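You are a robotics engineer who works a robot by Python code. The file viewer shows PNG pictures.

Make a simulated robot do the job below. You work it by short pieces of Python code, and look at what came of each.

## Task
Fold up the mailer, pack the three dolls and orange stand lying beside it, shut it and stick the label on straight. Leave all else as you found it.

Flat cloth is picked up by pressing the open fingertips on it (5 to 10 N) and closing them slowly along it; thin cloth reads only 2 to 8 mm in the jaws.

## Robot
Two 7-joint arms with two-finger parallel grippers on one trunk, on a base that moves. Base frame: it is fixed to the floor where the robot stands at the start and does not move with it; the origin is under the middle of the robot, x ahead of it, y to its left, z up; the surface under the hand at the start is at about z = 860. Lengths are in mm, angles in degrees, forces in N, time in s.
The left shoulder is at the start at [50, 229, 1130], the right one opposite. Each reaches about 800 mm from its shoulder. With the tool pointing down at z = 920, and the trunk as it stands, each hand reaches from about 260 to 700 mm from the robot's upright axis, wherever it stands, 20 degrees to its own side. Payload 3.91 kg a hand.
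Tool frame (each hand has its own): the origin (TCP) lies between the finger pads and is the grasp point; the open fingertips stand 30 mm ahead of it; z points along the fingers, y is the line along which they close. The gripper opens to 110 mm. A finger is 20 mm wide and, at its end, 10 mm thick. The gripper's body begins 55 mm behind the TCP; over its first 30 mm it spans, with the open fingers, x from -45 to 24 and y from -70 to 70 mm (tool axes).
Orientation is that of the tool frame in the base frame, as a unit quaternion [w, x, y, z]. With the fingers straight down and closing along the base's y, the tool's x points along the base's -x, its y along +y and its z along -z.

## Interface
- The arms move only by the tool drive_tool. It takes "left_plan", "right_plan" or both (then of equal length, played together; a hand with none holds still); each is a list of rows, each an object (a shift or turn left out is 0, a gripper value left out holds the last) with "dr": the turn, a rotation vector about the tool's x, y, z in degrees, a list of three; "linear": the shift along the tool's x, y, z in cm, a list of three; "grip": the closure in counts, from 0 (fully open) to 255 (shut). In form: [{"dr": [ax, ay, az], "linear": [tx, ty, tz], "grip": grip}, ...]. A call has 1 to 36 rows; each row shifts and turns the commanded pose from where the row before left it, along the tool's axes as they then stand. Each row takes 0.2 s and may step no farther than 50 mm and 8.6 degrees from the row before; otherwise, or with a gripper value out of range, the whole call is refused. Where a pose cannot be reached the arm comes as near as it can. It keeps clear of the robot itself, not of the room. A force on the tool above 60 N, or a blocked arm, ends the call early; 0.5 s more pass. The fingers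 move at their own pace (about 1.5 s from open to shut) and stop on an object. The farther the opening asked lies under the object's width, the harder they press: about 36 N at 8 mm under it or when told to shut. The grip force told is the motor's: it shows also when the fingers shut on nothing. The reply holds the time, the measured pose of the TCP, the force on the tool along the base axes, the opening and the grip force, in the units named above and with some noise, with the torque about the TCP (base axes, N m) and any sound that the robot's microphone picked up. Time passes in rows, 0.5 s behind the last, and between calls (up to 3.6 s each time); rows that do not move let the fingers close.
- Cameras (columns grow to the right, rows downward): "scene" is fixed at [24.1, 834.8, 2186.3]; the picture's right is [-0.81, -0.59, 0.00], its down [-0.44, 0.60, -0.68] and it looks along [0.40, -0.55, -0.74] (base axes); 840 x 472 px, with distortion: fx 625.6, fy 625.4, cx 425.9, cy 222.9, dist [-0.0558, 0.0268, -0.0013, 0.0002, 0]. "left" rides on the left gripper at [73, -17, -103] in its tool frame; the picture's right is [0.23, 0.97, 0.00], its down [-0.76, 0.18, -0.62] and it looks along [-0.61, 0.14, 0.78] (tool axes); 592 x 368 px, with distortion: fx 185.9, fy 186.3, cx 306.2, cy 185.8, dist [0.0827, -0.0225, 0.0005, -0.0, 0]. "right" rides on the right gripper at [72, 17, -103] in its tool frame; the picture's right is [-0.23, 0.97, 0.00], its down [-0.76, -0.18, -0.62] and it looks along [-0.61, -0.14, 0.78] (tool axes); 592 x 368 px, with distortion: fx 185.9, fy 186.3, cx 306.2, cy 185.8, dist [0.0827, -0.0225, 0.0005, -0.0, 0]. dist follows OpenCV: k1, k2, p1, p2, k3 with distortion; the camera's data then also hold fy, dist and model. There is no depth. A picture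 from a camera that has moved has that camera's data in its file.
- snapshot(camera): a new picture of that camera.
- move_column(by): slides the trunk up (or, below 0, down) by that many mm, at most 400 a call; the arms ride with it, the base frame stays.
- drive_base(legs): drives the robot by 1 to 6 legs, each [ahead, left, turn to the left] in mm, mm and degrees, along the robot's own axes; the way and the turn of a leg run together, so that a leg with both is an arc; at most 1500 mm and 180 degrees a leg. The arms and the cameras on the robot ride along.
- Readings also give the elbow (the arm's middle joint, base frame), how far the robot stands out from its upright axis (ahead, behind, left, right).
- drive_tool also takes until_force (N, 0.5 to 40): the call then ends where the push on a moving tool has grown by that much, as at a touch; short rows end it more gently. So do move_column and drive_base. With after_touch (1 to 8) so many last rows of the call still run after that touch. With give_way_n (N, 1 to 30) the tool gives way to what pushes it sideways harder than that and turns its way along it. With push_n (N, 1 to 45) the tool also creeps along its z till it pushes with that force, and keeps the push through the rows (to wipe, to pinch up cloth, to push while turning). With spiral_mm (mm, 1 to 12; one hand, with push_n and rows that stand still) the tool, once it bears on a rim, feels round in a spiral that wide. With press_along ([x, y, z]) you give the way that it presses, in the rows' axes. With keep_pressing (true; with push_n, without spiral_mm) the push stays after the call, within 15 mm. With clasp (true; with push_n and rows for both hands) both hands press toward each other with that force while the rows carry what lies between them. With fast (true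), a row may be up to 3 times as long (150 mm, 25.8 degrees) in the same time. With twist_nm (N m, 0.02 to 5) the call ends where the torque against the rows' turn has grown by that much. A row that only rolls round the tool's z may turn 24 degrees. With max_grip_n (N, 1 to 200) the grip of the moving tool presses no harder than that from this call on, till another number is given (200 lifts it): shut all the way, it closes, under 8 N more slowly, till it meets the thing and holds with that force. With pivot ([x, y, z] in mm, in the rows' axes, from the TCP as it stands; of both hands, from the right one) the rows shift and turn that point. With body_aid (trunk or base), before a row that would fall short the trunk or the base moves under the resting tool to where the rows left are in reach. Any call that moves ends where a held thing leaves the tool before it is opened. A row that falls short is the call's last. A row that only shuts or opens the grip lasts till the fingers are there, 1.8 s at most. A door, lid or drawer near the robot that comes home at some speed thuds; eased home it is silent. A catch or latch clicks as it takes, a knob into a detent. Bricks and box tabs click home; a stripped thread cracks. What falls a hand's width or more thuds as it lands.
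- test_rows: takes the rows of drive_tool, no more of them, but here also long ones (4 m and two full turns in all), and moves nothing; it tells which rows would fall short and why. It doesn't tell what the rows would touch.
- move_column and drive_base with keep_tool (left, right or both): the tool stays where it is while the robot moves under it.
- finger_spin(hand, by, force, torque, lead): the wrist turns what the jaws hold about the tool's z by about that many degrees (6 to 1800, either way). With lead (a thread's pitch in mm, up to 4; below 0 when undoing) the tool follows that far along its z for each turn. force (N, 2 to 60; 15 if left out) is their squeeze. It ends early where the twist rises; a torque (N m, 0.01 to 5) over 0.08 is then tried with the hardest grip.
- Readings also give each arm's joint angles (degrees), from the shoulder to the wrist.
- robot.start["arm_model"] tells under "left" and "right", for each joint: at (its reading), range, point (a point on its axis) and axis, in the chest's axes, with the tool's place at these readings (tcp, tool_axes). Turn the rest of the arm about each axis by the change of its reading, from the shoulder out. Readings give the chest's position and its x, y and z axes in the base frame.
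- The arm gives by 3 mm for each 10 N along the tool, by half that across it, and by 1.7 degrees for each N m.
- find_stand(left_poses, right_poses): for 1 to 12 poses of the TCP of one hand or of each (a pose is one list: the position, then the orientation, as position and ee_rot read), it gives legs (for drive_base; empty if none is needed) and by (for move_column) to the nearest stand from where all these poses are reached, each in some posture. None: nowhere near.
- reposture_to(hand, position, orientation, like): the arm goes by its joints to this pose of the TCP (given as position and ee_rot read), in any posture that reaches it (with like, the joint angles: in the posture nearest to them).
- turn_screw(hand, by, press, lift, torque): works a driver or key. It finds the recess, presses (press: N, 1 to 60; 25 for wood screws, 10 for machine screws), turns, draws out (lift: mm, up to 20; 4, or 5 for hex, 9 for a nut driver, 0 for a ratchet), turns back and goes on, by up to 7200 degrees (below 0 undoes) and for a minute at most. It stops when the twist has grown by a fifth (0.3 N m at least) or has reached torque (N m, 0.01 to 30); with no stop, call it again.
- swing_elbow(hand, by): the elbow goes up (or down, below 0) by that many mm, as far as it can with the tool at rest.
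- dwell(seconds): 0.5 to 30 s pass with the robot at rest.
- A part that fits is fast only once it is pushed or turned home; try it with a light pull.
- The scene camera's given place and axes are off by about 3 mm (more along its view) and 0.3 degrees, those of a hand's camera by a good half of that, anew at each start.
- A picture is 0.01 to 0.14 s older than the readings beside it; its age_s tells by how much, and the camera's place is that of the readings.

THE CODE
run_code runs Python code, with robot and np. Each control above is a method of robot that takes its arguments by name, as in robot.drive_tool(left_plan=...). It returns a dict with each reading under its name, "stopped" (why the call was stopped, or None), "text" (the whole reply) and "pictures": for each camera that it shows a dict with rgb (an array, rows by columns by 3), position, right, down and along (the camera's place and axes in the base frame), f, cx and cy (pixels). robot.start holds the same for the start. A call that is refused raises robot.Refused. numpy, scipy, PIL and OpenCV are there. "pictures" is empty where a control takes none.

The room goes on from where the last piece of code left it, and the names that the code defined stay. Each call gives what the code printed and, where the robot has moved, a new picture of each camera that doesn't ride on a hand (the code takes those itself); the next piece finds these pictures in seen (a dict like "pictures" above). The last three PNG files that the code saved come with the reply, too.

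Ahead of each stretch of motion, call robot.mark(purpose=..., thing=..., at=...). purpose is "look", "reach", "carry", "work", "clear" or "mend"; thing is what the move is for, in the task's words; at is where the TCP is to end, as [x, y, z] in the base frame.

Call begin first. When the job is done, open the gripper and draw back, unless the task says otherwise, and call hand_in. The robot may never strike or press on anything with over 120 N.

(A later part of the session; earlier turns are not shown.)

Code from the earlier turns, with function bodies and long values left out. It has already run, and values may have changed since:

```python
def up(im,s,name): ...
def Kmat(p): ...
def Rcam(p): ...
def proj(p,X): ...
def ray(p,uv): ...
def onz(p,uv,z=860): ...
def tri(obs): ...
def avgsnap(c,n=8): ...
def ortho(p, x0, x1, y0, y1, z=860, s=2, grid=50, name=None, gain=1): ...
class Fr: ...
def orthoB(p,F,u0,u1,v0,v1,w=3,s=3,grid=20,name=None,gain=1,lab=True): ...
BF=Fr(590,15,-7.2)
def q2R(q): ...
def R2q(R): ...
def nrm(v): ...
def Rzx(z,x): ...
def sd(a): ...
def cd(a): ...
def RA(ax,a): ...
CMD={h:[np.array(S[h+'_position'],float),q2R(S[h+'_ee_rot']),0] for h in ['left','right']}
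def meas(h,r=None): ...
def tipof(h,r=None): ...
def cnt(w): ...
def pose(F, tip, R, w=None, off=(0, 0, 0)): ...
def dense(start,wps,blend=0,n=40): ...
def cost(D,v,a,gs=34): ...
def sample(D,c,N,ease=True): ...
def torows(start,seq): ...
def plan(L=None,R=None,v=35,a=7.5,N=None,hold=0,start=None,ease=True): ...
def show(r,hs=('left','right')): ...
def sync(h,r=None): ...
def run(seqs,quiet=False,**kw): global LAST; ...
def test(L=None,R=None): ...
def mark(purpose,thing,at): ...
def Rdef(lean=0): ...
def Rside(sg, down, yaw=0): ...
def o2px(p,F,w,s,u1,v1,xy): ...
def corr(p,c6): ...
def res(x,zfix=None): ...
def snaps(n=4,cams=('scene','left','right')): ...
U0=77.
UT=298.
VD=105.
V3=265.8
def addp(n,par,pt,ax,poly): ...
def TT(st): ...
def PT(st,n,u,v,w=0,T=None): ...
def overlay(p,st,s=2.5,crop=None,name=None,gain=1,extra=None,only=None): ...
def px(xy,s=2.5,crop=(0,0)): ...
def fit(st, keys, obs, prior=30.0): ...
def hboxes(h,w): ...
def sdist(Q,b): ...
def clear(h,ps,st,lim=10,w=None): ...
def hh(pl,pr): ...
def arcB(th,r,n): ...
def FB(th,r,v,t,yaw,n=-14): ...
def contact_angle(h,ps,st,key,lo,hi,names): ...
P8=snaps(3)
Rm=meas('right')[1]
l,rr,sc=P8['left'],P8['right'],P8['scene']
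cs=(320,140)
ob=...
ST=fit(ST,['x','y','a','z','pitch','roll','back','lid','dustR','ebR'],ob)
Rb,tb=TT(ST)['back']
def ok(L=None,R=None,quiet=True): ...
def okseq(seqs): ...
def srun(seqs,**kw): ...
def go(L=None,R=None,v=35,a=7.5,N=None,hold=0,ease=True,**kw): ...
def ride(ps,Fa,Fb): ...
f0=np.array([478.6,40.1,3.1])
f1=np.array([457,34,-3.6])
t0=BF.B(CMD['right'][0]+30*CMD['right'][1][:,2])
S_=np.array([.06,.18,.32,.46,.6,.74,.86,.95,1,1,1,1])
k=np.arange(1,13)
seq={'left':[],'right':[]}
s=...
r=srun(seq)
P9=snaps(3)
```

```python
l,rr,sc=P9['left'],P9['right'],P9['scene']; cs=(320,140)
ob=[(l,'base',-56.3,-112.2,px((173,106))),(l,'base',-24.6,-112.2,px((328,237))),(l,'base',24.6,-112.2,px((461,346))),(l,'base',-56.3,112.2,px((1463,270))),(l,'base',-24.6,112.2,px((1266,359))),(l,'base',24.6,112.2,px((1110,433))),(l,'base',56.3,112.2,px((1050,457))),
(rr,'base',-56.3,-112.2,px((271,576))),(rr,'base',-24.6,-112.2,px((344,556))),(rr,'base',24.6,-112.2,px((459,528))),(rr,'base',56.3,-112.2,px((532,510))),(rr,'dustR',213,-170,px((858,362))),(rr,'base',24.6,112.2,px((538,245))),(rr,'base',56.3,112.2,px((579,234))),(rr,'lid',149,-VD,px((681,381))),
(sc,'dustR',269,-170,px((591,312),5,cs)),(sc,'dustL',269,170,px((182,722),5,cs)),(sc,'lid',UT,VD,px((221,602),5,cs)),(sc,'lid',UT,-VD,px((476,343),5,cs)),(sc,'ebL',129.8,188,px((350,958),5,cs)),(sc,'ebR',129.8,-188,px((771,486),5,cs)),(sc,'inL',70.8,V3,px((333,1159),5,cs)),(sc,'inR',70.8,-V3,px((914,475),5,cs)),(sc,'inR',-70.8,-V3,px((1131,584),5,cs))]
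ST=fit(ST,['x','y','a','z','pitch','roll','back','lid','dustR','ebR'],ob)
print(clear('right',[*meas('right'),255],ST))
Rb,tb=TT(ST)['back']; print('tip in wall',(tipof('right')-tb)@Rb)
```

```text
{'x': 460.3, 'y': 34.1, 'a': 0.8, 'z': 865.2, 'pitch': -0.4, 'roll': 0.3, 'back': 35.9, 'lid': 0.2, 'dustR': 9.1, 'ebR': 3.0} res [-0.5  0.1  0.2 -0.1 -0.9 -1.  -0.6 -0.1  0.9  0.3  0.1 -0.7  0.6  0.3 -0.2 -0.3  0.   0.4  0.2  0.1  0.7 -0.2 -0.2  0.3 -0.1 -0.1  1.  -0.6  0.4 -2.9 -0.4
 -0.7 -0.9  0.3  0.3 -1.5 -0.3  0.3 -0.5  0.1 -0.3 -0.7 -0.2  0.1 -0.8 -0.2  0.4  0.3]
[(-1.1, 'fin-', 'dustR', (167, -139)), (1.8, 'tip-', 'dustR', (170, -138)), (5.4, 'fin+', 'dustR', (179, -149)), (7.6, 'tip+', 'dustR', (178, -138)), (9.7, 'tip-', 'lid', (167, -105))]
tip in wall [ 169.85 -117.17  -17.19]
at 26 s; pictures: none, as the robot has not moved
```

```python
BF.set(460.3,34.1,0.8,862)
OFF=np.array([9.5,-13,-25.])
p,R=meas('right'); c=BF.B(p+R@(OFF+[0,0,30])); r0=np.hypot(c[0]-U0,c[2]-1.8); th0=np.degrees(np.arctan2(c[2]-1.8,c[0]-U0)); print(c,r0,th0)
ERRR=np.array([3.,-0.5,1.5])   # measured minus commanded, without load
def FB2(th,r,v,t,yaw):
    a=arcB(th,r,0); q=pose(BF,[a[0],v,a[1]],Rside(1,t,yaw),0,off=OFF); q[0]=q[0]-ERRR; return q
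CMD['right'][0]=CMD['right'][0]+ERRR; ERRR=ERRR*0   # take the offset into the bookkeeping
print(BF.B(CMD['right'][0]+CMD['right'][1]@(OFF+[0,0,30])))
ths=[48,58,68,78,88,98]
W=[FB2(t,r0-0.5-2*(t-38)/60,c[1]-0.5,np.interp(t,[38,75],[16,8]),np.interp(t,[38,98],[-4,6])) for t in ths]
for t,w_ in zip(ths,W):
    s=dict(ST); s.update(back=t-2,z=863.8,pitch=0,roll=0); print(t,clear('right',w_,s,lim=9),clear('left',[*meas('left'),cnt(96)],s,lim=15)[2:4])
def moment(r,h,p0,ax):
    p,_=meas(h,r); return float((np.array(r[h+'_ft_torque'])+np.cross((p-p0)/1000,np.array(r[h+'_force'])))@ax)
mark('work','mailer back wall',W[-1][0])
r=go(None,W,v=11,hold=3); print('M',moment(r,'right',BF.W([U0,0,1.8]),BF.R[:,1]))
P10=snaps(3)
ST.update(z=863.8,pitch=0,roll=0,back=95)
overlay(P10['left'],ST,name='l.png');overlay(P10['right'],ST,name='r.png');overlay(P10['scene'],ST,s=5,crop=(320,140,620,420),name='s.png');
```

```text
[ 147.83 -137.71   57.59] 90.16851876707727 38.22557377908281
[ 147.83 -134.77   58.52]
48 [(0.3, 'fin-', 'dustR', (166, -138)), (3.8, 'tip-', 'dustR', (167, -139))] [(1.5, 'tip+', 'table'), (1.5, 'tip-', 'table')]
58 [(0.3, 'fin-', 'dustR', (166, -138)), (3.4, 'tip-', 'dustR', (166, -122)), (7.1, 'fin-', 'ebR', (144, -141))] [(1.5, 'tip+', 'table'), (1.5, 'tip-', 'table')]
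68 [(0.4, 'fin-', 'dustR', (166, -138)), (1.8, 'tip-', 'dustR', (162, -114)), (3.6, 'fin-', 'ebR', (144, -141)), (6.1, 'tip-', 'back', (148, -116)), (7.1, 'tip-', 'ebR', (146, -115))] [(1.5, 'tip+', 'table'), (1.5, 'tip-', 'table')]
78 [(0.3, 'tip-', 'dustR', (162, -114)), (0.4, 'fin-', 'dustR', (166, -138)), (1.4, 'fin-', 'ebR', (144, -141)), (2.3, 'tip-', 'back', (148, -116)), (2.9, 'tip-', 'ebR', (146, -115)), (8.8, 'tip-', 'lid', (163, -105))] [(1.5, 'tip+', 'table'), (1.5, 'tip-', 'table')]
88 [(-1.1, 'tip-', 'ebR', (145, -117)), (-0.4, 'tip-', 'back', (148, -116)), (-0.2, 'tip-', 'dustR', (162, -118)), (0.5, 'fin-', 'dustR', (166, -138)), (1.2, 'fin-', 'ebR', (144, -141)), (8.6, 'tip+', 'back', (148, -114)), (8.6, 'tip-', 'lid', (161, -105)), (8.7, 'tip+', 'ebR', (146, -115)), (8.8, 'tip+', 'dustR', (162, -110))] [(1.5, 'tip+', 'table'), (1.5, 'tip-', 'table')]
98 [(-3.3, 'tip-', 'ebR', (145, -119)), (-2.2, 'tip-', 'dustR', (152, -118)), (-1.0, 'tip-', 'back', (148, -116)), (0.4, 'fin-', 'ebR', (144, -141)), (0.5, 'fin-', 'dustR', (166, -138)), (4.4, 'tip+', 'back', (141, -116)), (4.4, 'tip+', 'ebR', (142, -115)), (6.6, 'tip+', 'dustR', (151, -112)), (8.3, 'tip-', 'lid', (160, -105)), (8.4, 'fin+', 'ebR', (144, -139))] [(1.5, 'tip+', 'table'), (1.5, 'tip-', 'table')]
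t 28.3 stopped: None {}
left tipB [ 9.2 -5.   6.2] err [3.4 1.5 8.6] rot 1.5 F [4.6, 2.6, 19.5] w 96.6 gf 0.4 q [80.1, 26.2, -96.5, 117.1, -139.4, 81.3, -92.6]
right tipB [  75.2 -113.4   77.5] err [-0.3  0.1  1.3] rot 1.0 F [2.3, -1.3, 2.6] w 0.0 gf 27.5 q [55.1, 33.6, -55.3, 62.9, -38.1, 75.1, -89.9]
  > right joints allow a turn about the tool's z of: [300.0, -90.0]
M 0.19785171491413114
at 28 s; pictures: scene, l.png, r.png, s.png
```

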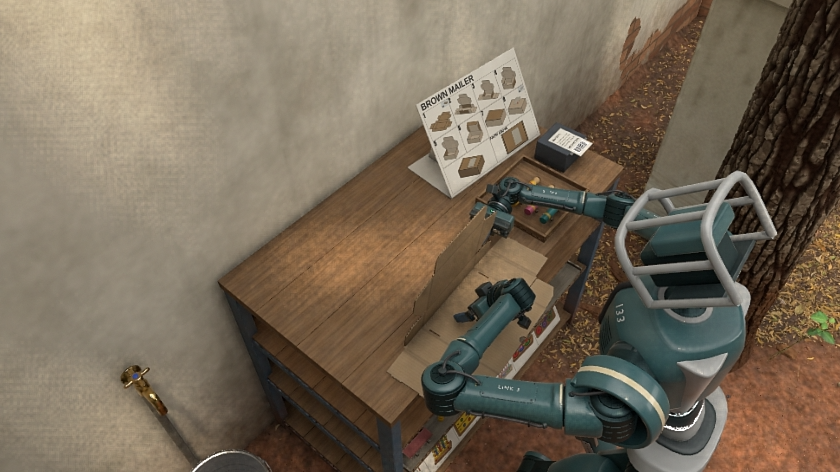

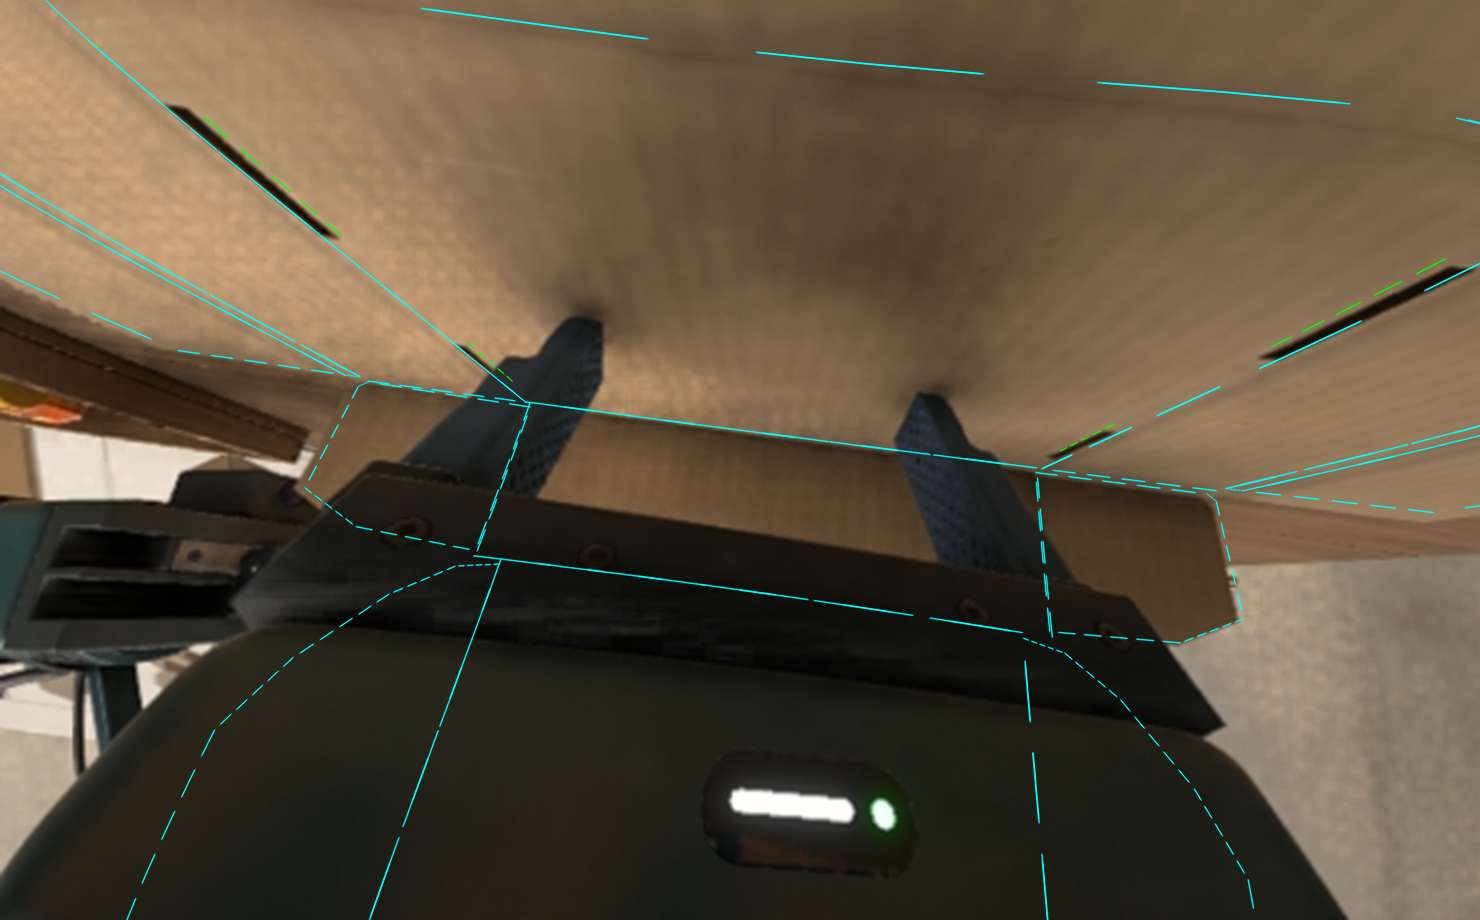

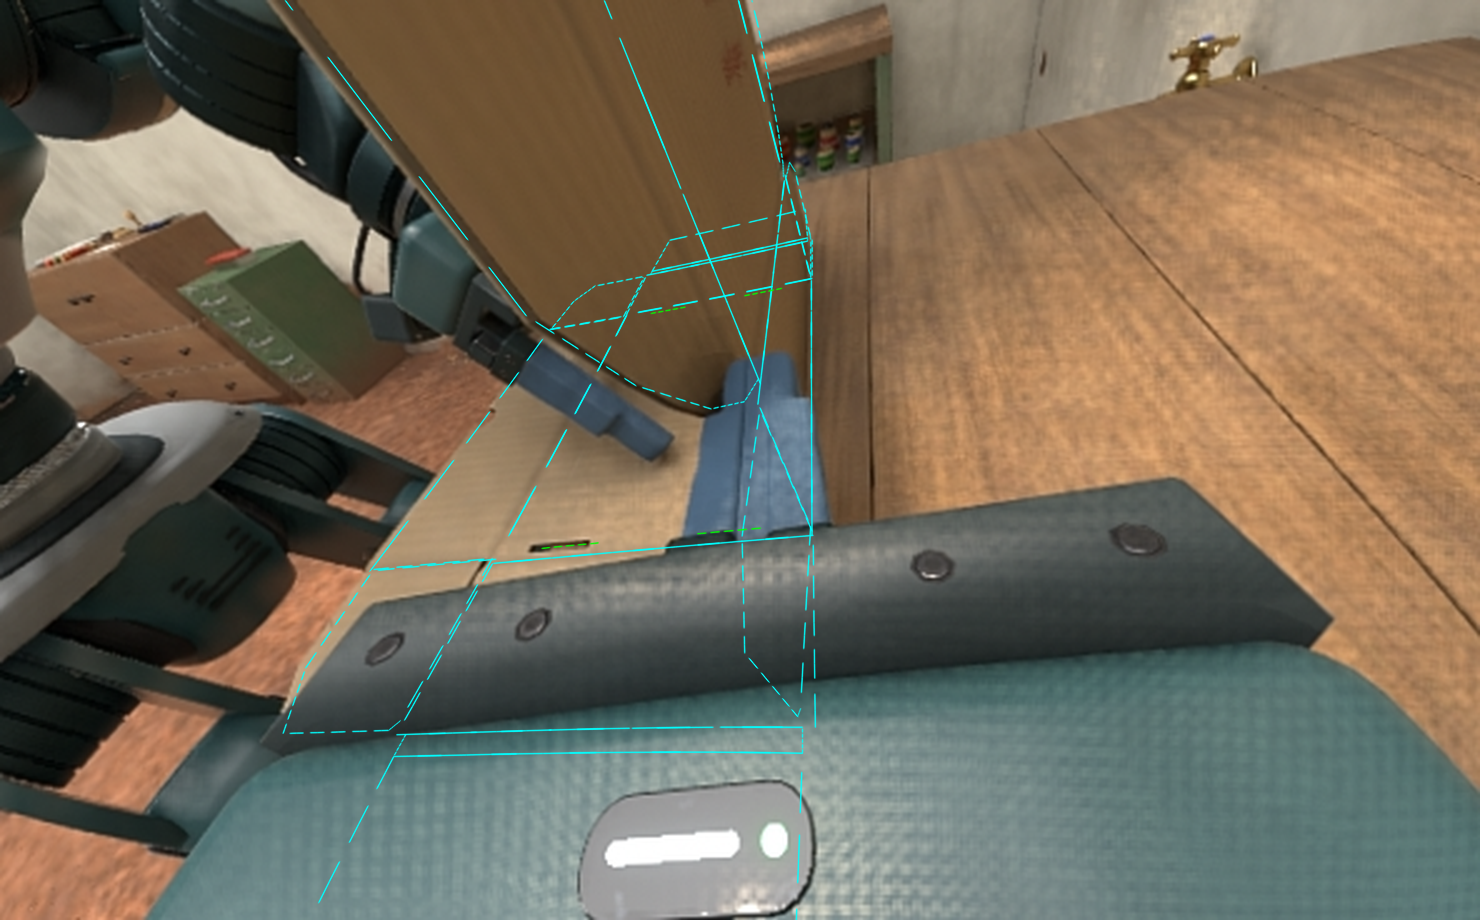

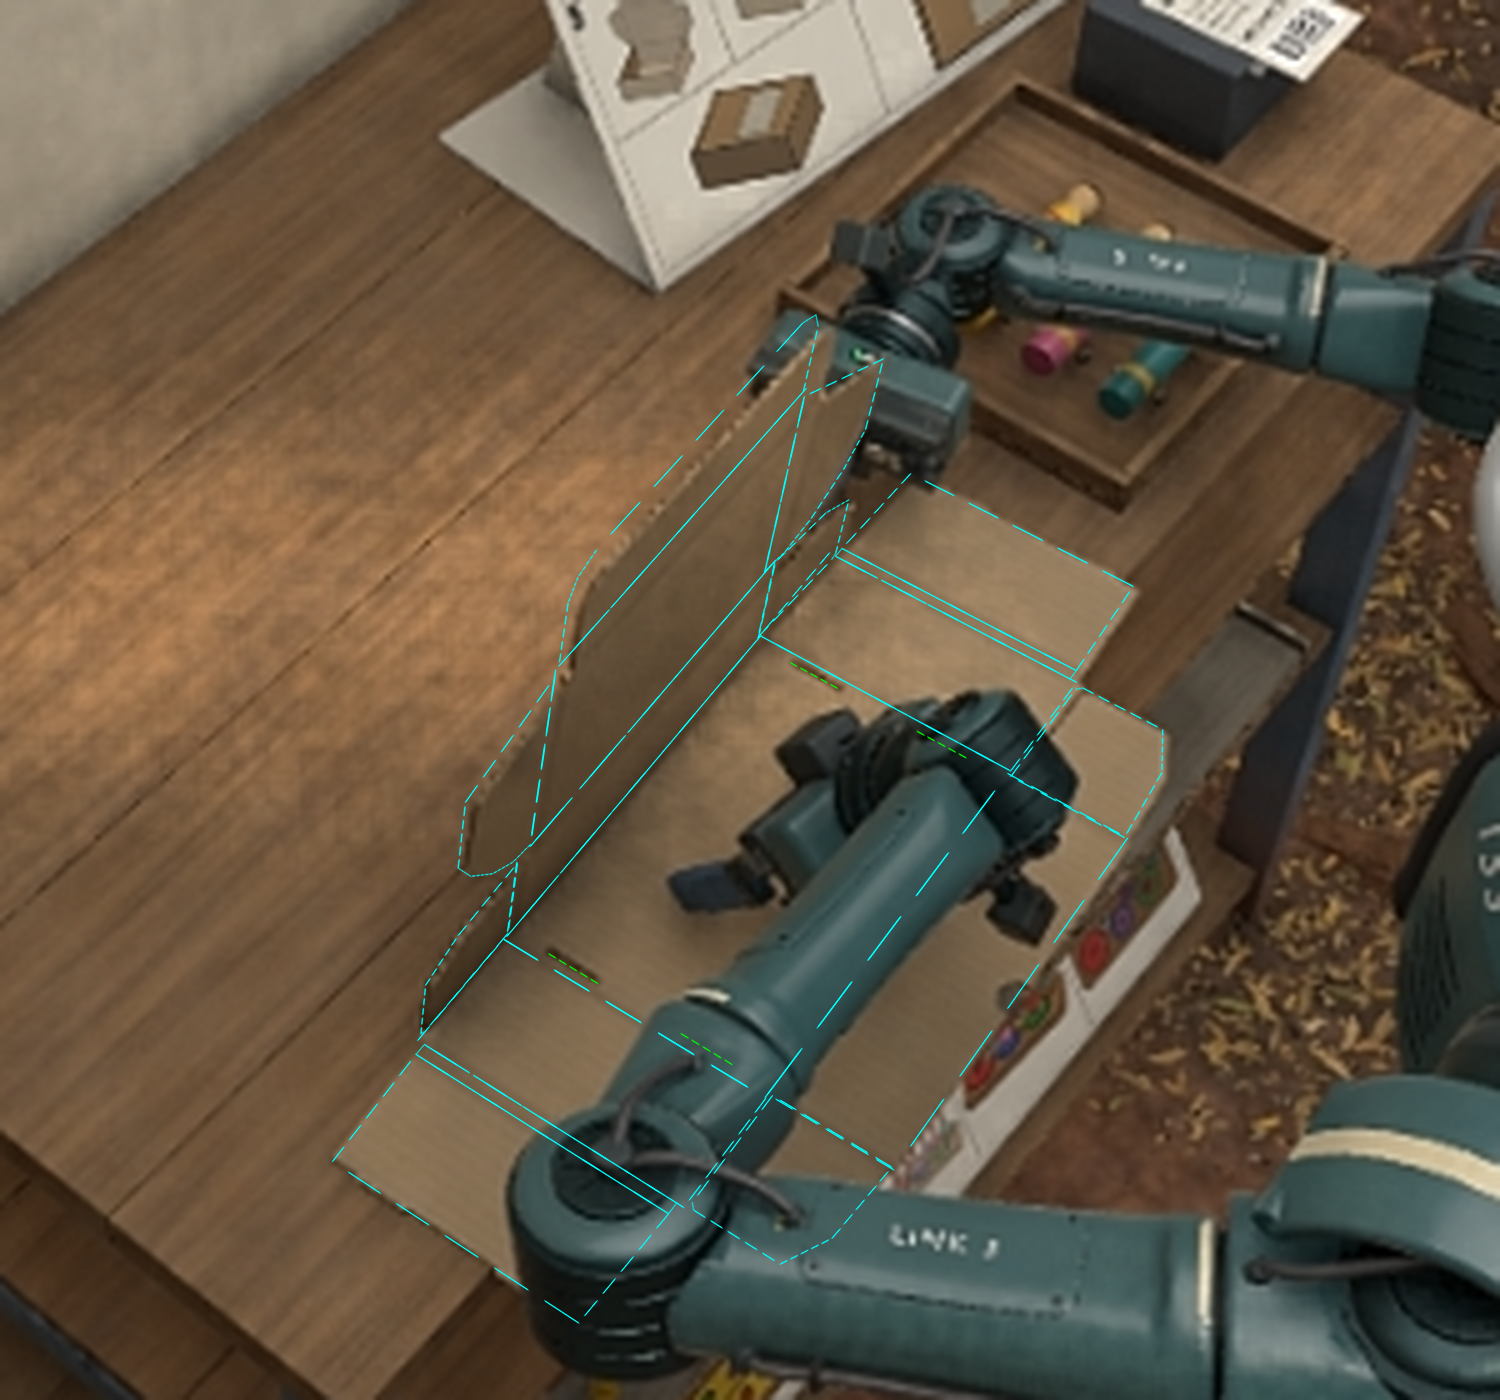

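```python
OFB=np.array([-9.5,-10,-1.])
p,R=CMD['right'][:2]; c=BF.B(p+R@(OFB+[0,0,30])); r1=np.hypot(c[0]-U0,c[2]-1.8); th1=np.degrees(np.arctan2(c[2]-1.8,c[0]-U0)); print(c,r1,th1)
def FB3(th,r=None,t=None):
    a=arcB(th,r or r1,0); return pose(BF,[a[0],c[1],a[1]],Rside(1,t or np.interp(th,[th1,130],[8,13]),6),0,off=OFB)
def relean(ps,d,off=(10,0,30)):
    pv=ps[0]+ps[1]@np.array(off,float); Rr=RA(-BF.R[:,1],d); return [pv+Rr@(ps[0]-pv),Rr@ps[1],ps[2]]
Hl=relean(CMD['left'],8); print(BF.R.T@Hl[1][:,2])
for th in (110,120,128):
    s=dict(ST); s.update(back=th-2,dustR=5,lid=1)
    print(th,clear('right',FB3(th),s,lim=9),[x for x in clear('left',relean([*meas('left'),cnt(96)],8),s,lim=25) if x[2] not in('base','table')])
```

```text
[  65.57 -116.89   66.46] 65.66175907004865 100.02069389215801
[ 0.67 -0.11 -0.73]
110 [(-1.8, 'tip-', 'ebR', (145, -117)), (-0.8, 'tip-', 'back', (148, -116)), (0.6, 'tip-', 'dustR', (151, -114)), (1.1, 'fin-', 'ebR', (144, -141)), (3.4, 'fin-', 'dustR', (164, -136)), (6.2, 'tip+', 'ebR', (140, -115)), (6.3, 'tip+', 'back', (140, -116)), (8.6, 'tip-', 'lid', (160, -105))] []
120 [(-1.3, 'tip-', 'ebR', (143, -120)), (-0.6, 'tip-', 'back', (146, -116)), (1.6, 'fin-', 'ebR', (144, -141)), (2.1, 'tip-', 'dustR', (151, -114)), (5.5, 'tip+', 'back', (138, -116)), (5.5, 'tip+', 'ebR', (138, -115)), (6.6, 'fin-', 'dustR', (163, -135))] []
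128 [(-1.5, 'tip-', 'ebR', (143, -120)), (-0.7, 'tip-', 'back', (146, -116)), (2.1, 'fin-', 'ebR', (144, -141)), (3.3, 'tip-', 'dustR', (151, -114)), (4.8, 'tip+', 'back', (137, -116)), (4.8, 'tip+', 'ebR', (136, -115)), (8.9, 'fin-', 'dustR', (163, -135))] [(15.3, 'motor', 'lid', (212, 27)), (22.4, 'wrist', 'lid', (260, 43))]
at 28 s; pictures: none, as the robot has not moved
```

```python
W=[FB3(t) for t in (109,118,127)]
Hl=relean(CMD['left'],6)
mark('work','mailer back wall',W[-1][0])
r=go([Hl],W,v=8,hold=4); print('M',moment(r,'right',BF.W([U0,0,1.8]),BF.R[:,1]))
P11=snaps(3)
ST.update(back=125,lid=1,dustR=4)
overlay(P11['left'],ST,name='l.png');overlay(P11['right'],ST,name='r.png');overlay(P11['scene'],ST,s=5,crop=(320,140,620,420),name='s.png');
```

```text
t 30.4 stopped: None {}
left tipB [ 8.4 -7.6  7.1] err [ 3.4 -0.7  8.7] rot 1.6 F [2.0, 5.8, 18.8] w 95.8 gf 0.0 q [79.0, 26.3, -98.8, 119.7, -147.8, 82.4, -88.7]
right tipB [  47.5 -112.8   68.1] err [ 0.  -0.2  4.2] rot 1.4 F [-0.1, -2.9, 5.0] w 0.0 gf 28.1 q [52.8, 38.8, -56.5, 73.5, -40.8, 70.1, -86.9]
  > left joints allow a turn about the tool's z of: [130.0, -290.0]
  > right joints allow a turn about the tool's z of: [300.0, -90.0]
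M 0.13221719059337705
at 30 s; pictures: scene, l.png, r.png, s.png
```

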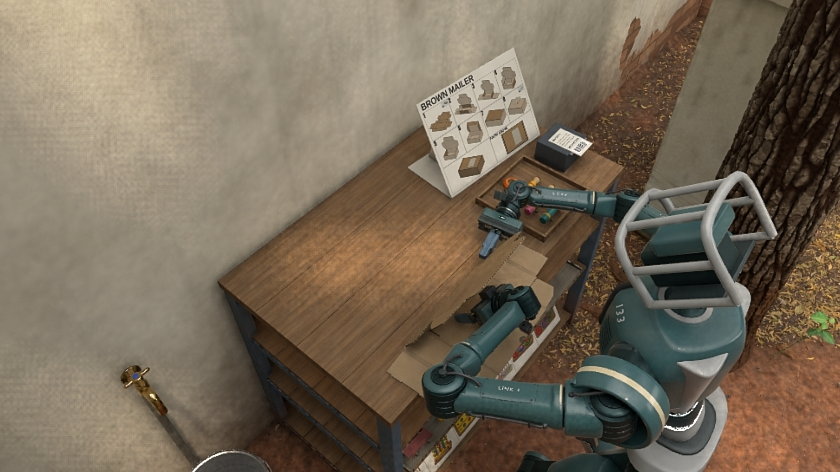

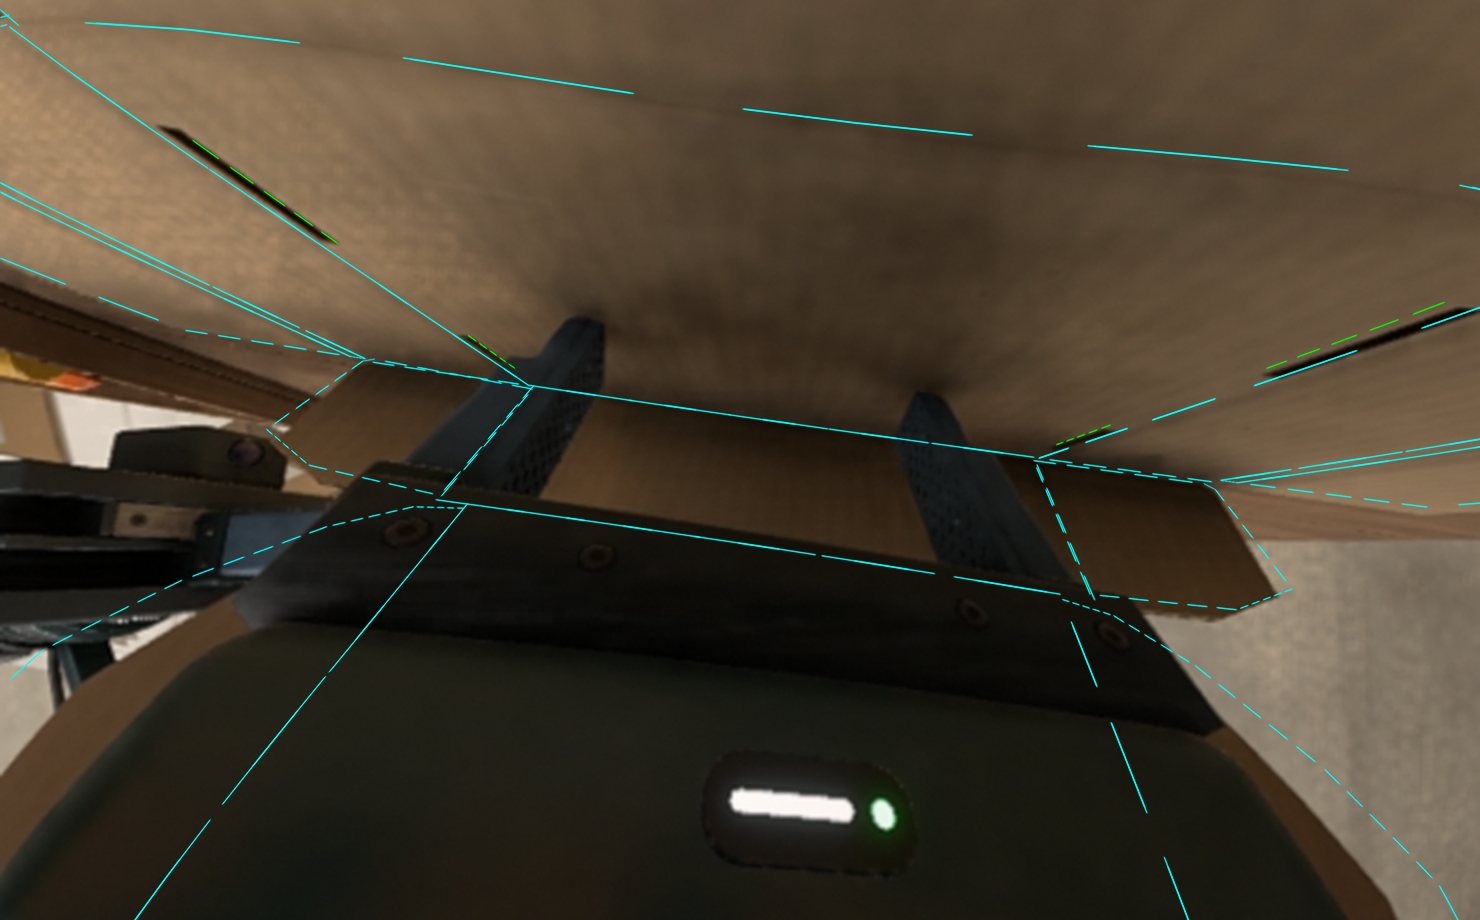

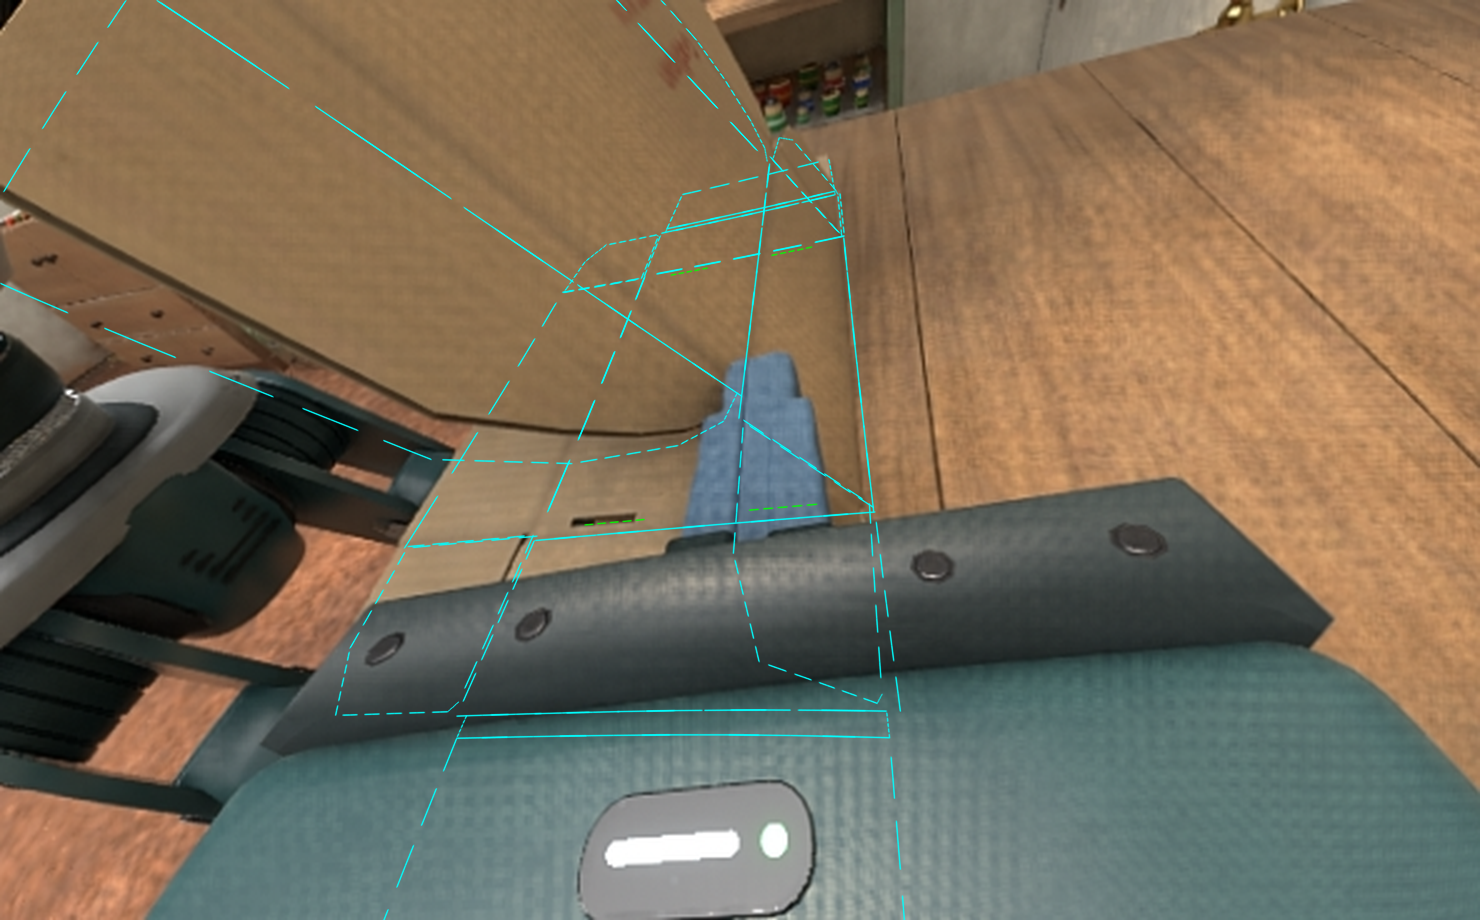

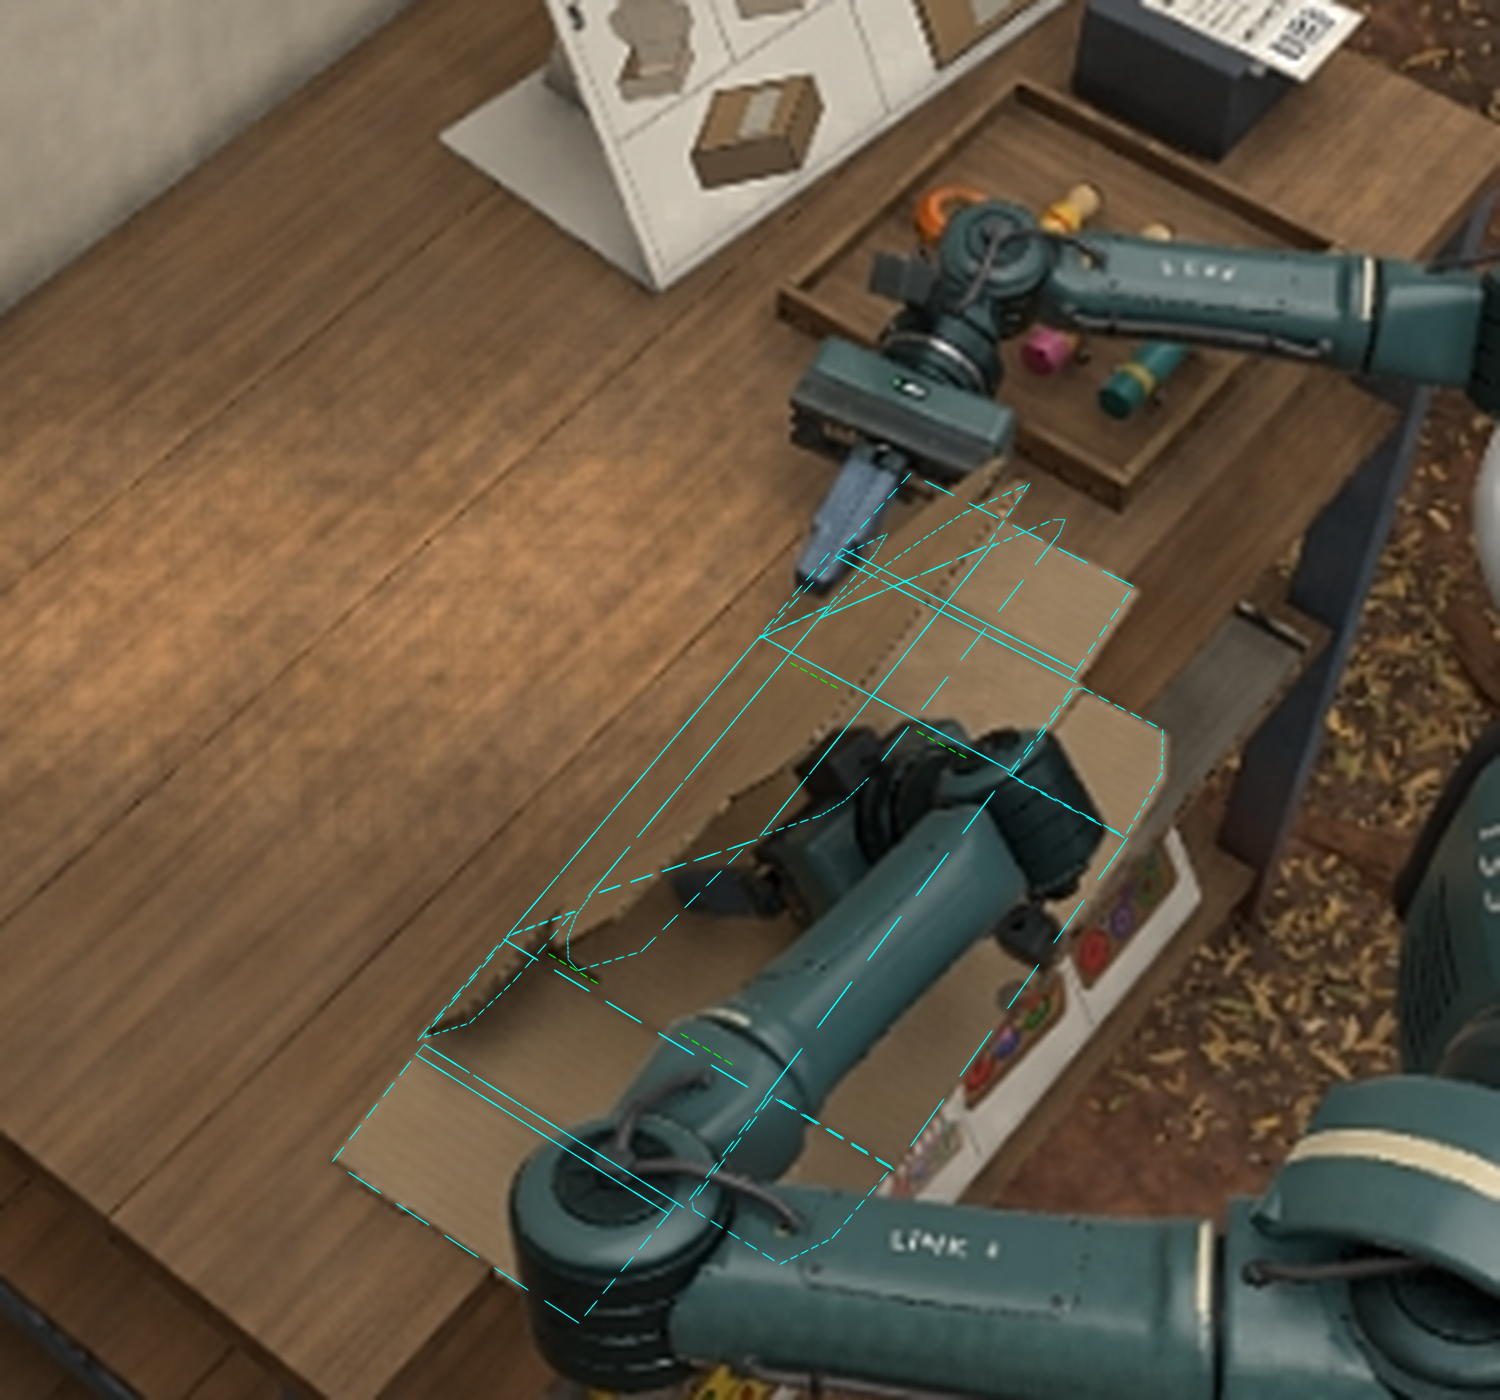

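```python
W=[FB3(t,r=r1+d,t=12) for t,d in ((115,4),(100,5),(85,5),(72,5))]
mark('clear','mailer back wall',W[-1][0])
r=go(None,W,v=14,hold=2); print('M',moment(r,'right',BF.W([U0,0,1.8]),BF.R[:,1]))
P12=snaps(3)
ST.update(back=85,lid=0,dustR=2,ebR=0)
overlay(P12['left'],ST,name='l.png');overlay(P12['right'],ST,name='r.png');overlay(P12['scene'],ST,s=5,crop=(320,140,620,420),name='s.png');
```

```text
t 33.1 stopped: None {}
left tipB [ 8.3 -7.7  7.2] err [ 3.4 -0.8  8.8] rot 1.6 F [2.3, 4.9, 18.6] w 95.8 gf 0.0 q [79.0, 26.3, -98.7, 119.8, -147.8, 82.5, -88.7]
right tipB [ 109.1 -113.6   77. ] err [ 0.4 -0.8 -1.4] rot 0.9 F [1.0, -0.8, -0.7] w 0.0 gf 27.8 q [61.4, 27.8, -56.9, 50.5, -41.9, 80.0, -90.6]
  > right joints allow a turn about the tool's z of: [280.0, -80.0]
M 0.07435113809160579
at 33 s; pictures: scene, l.png, r.png, s.png
```

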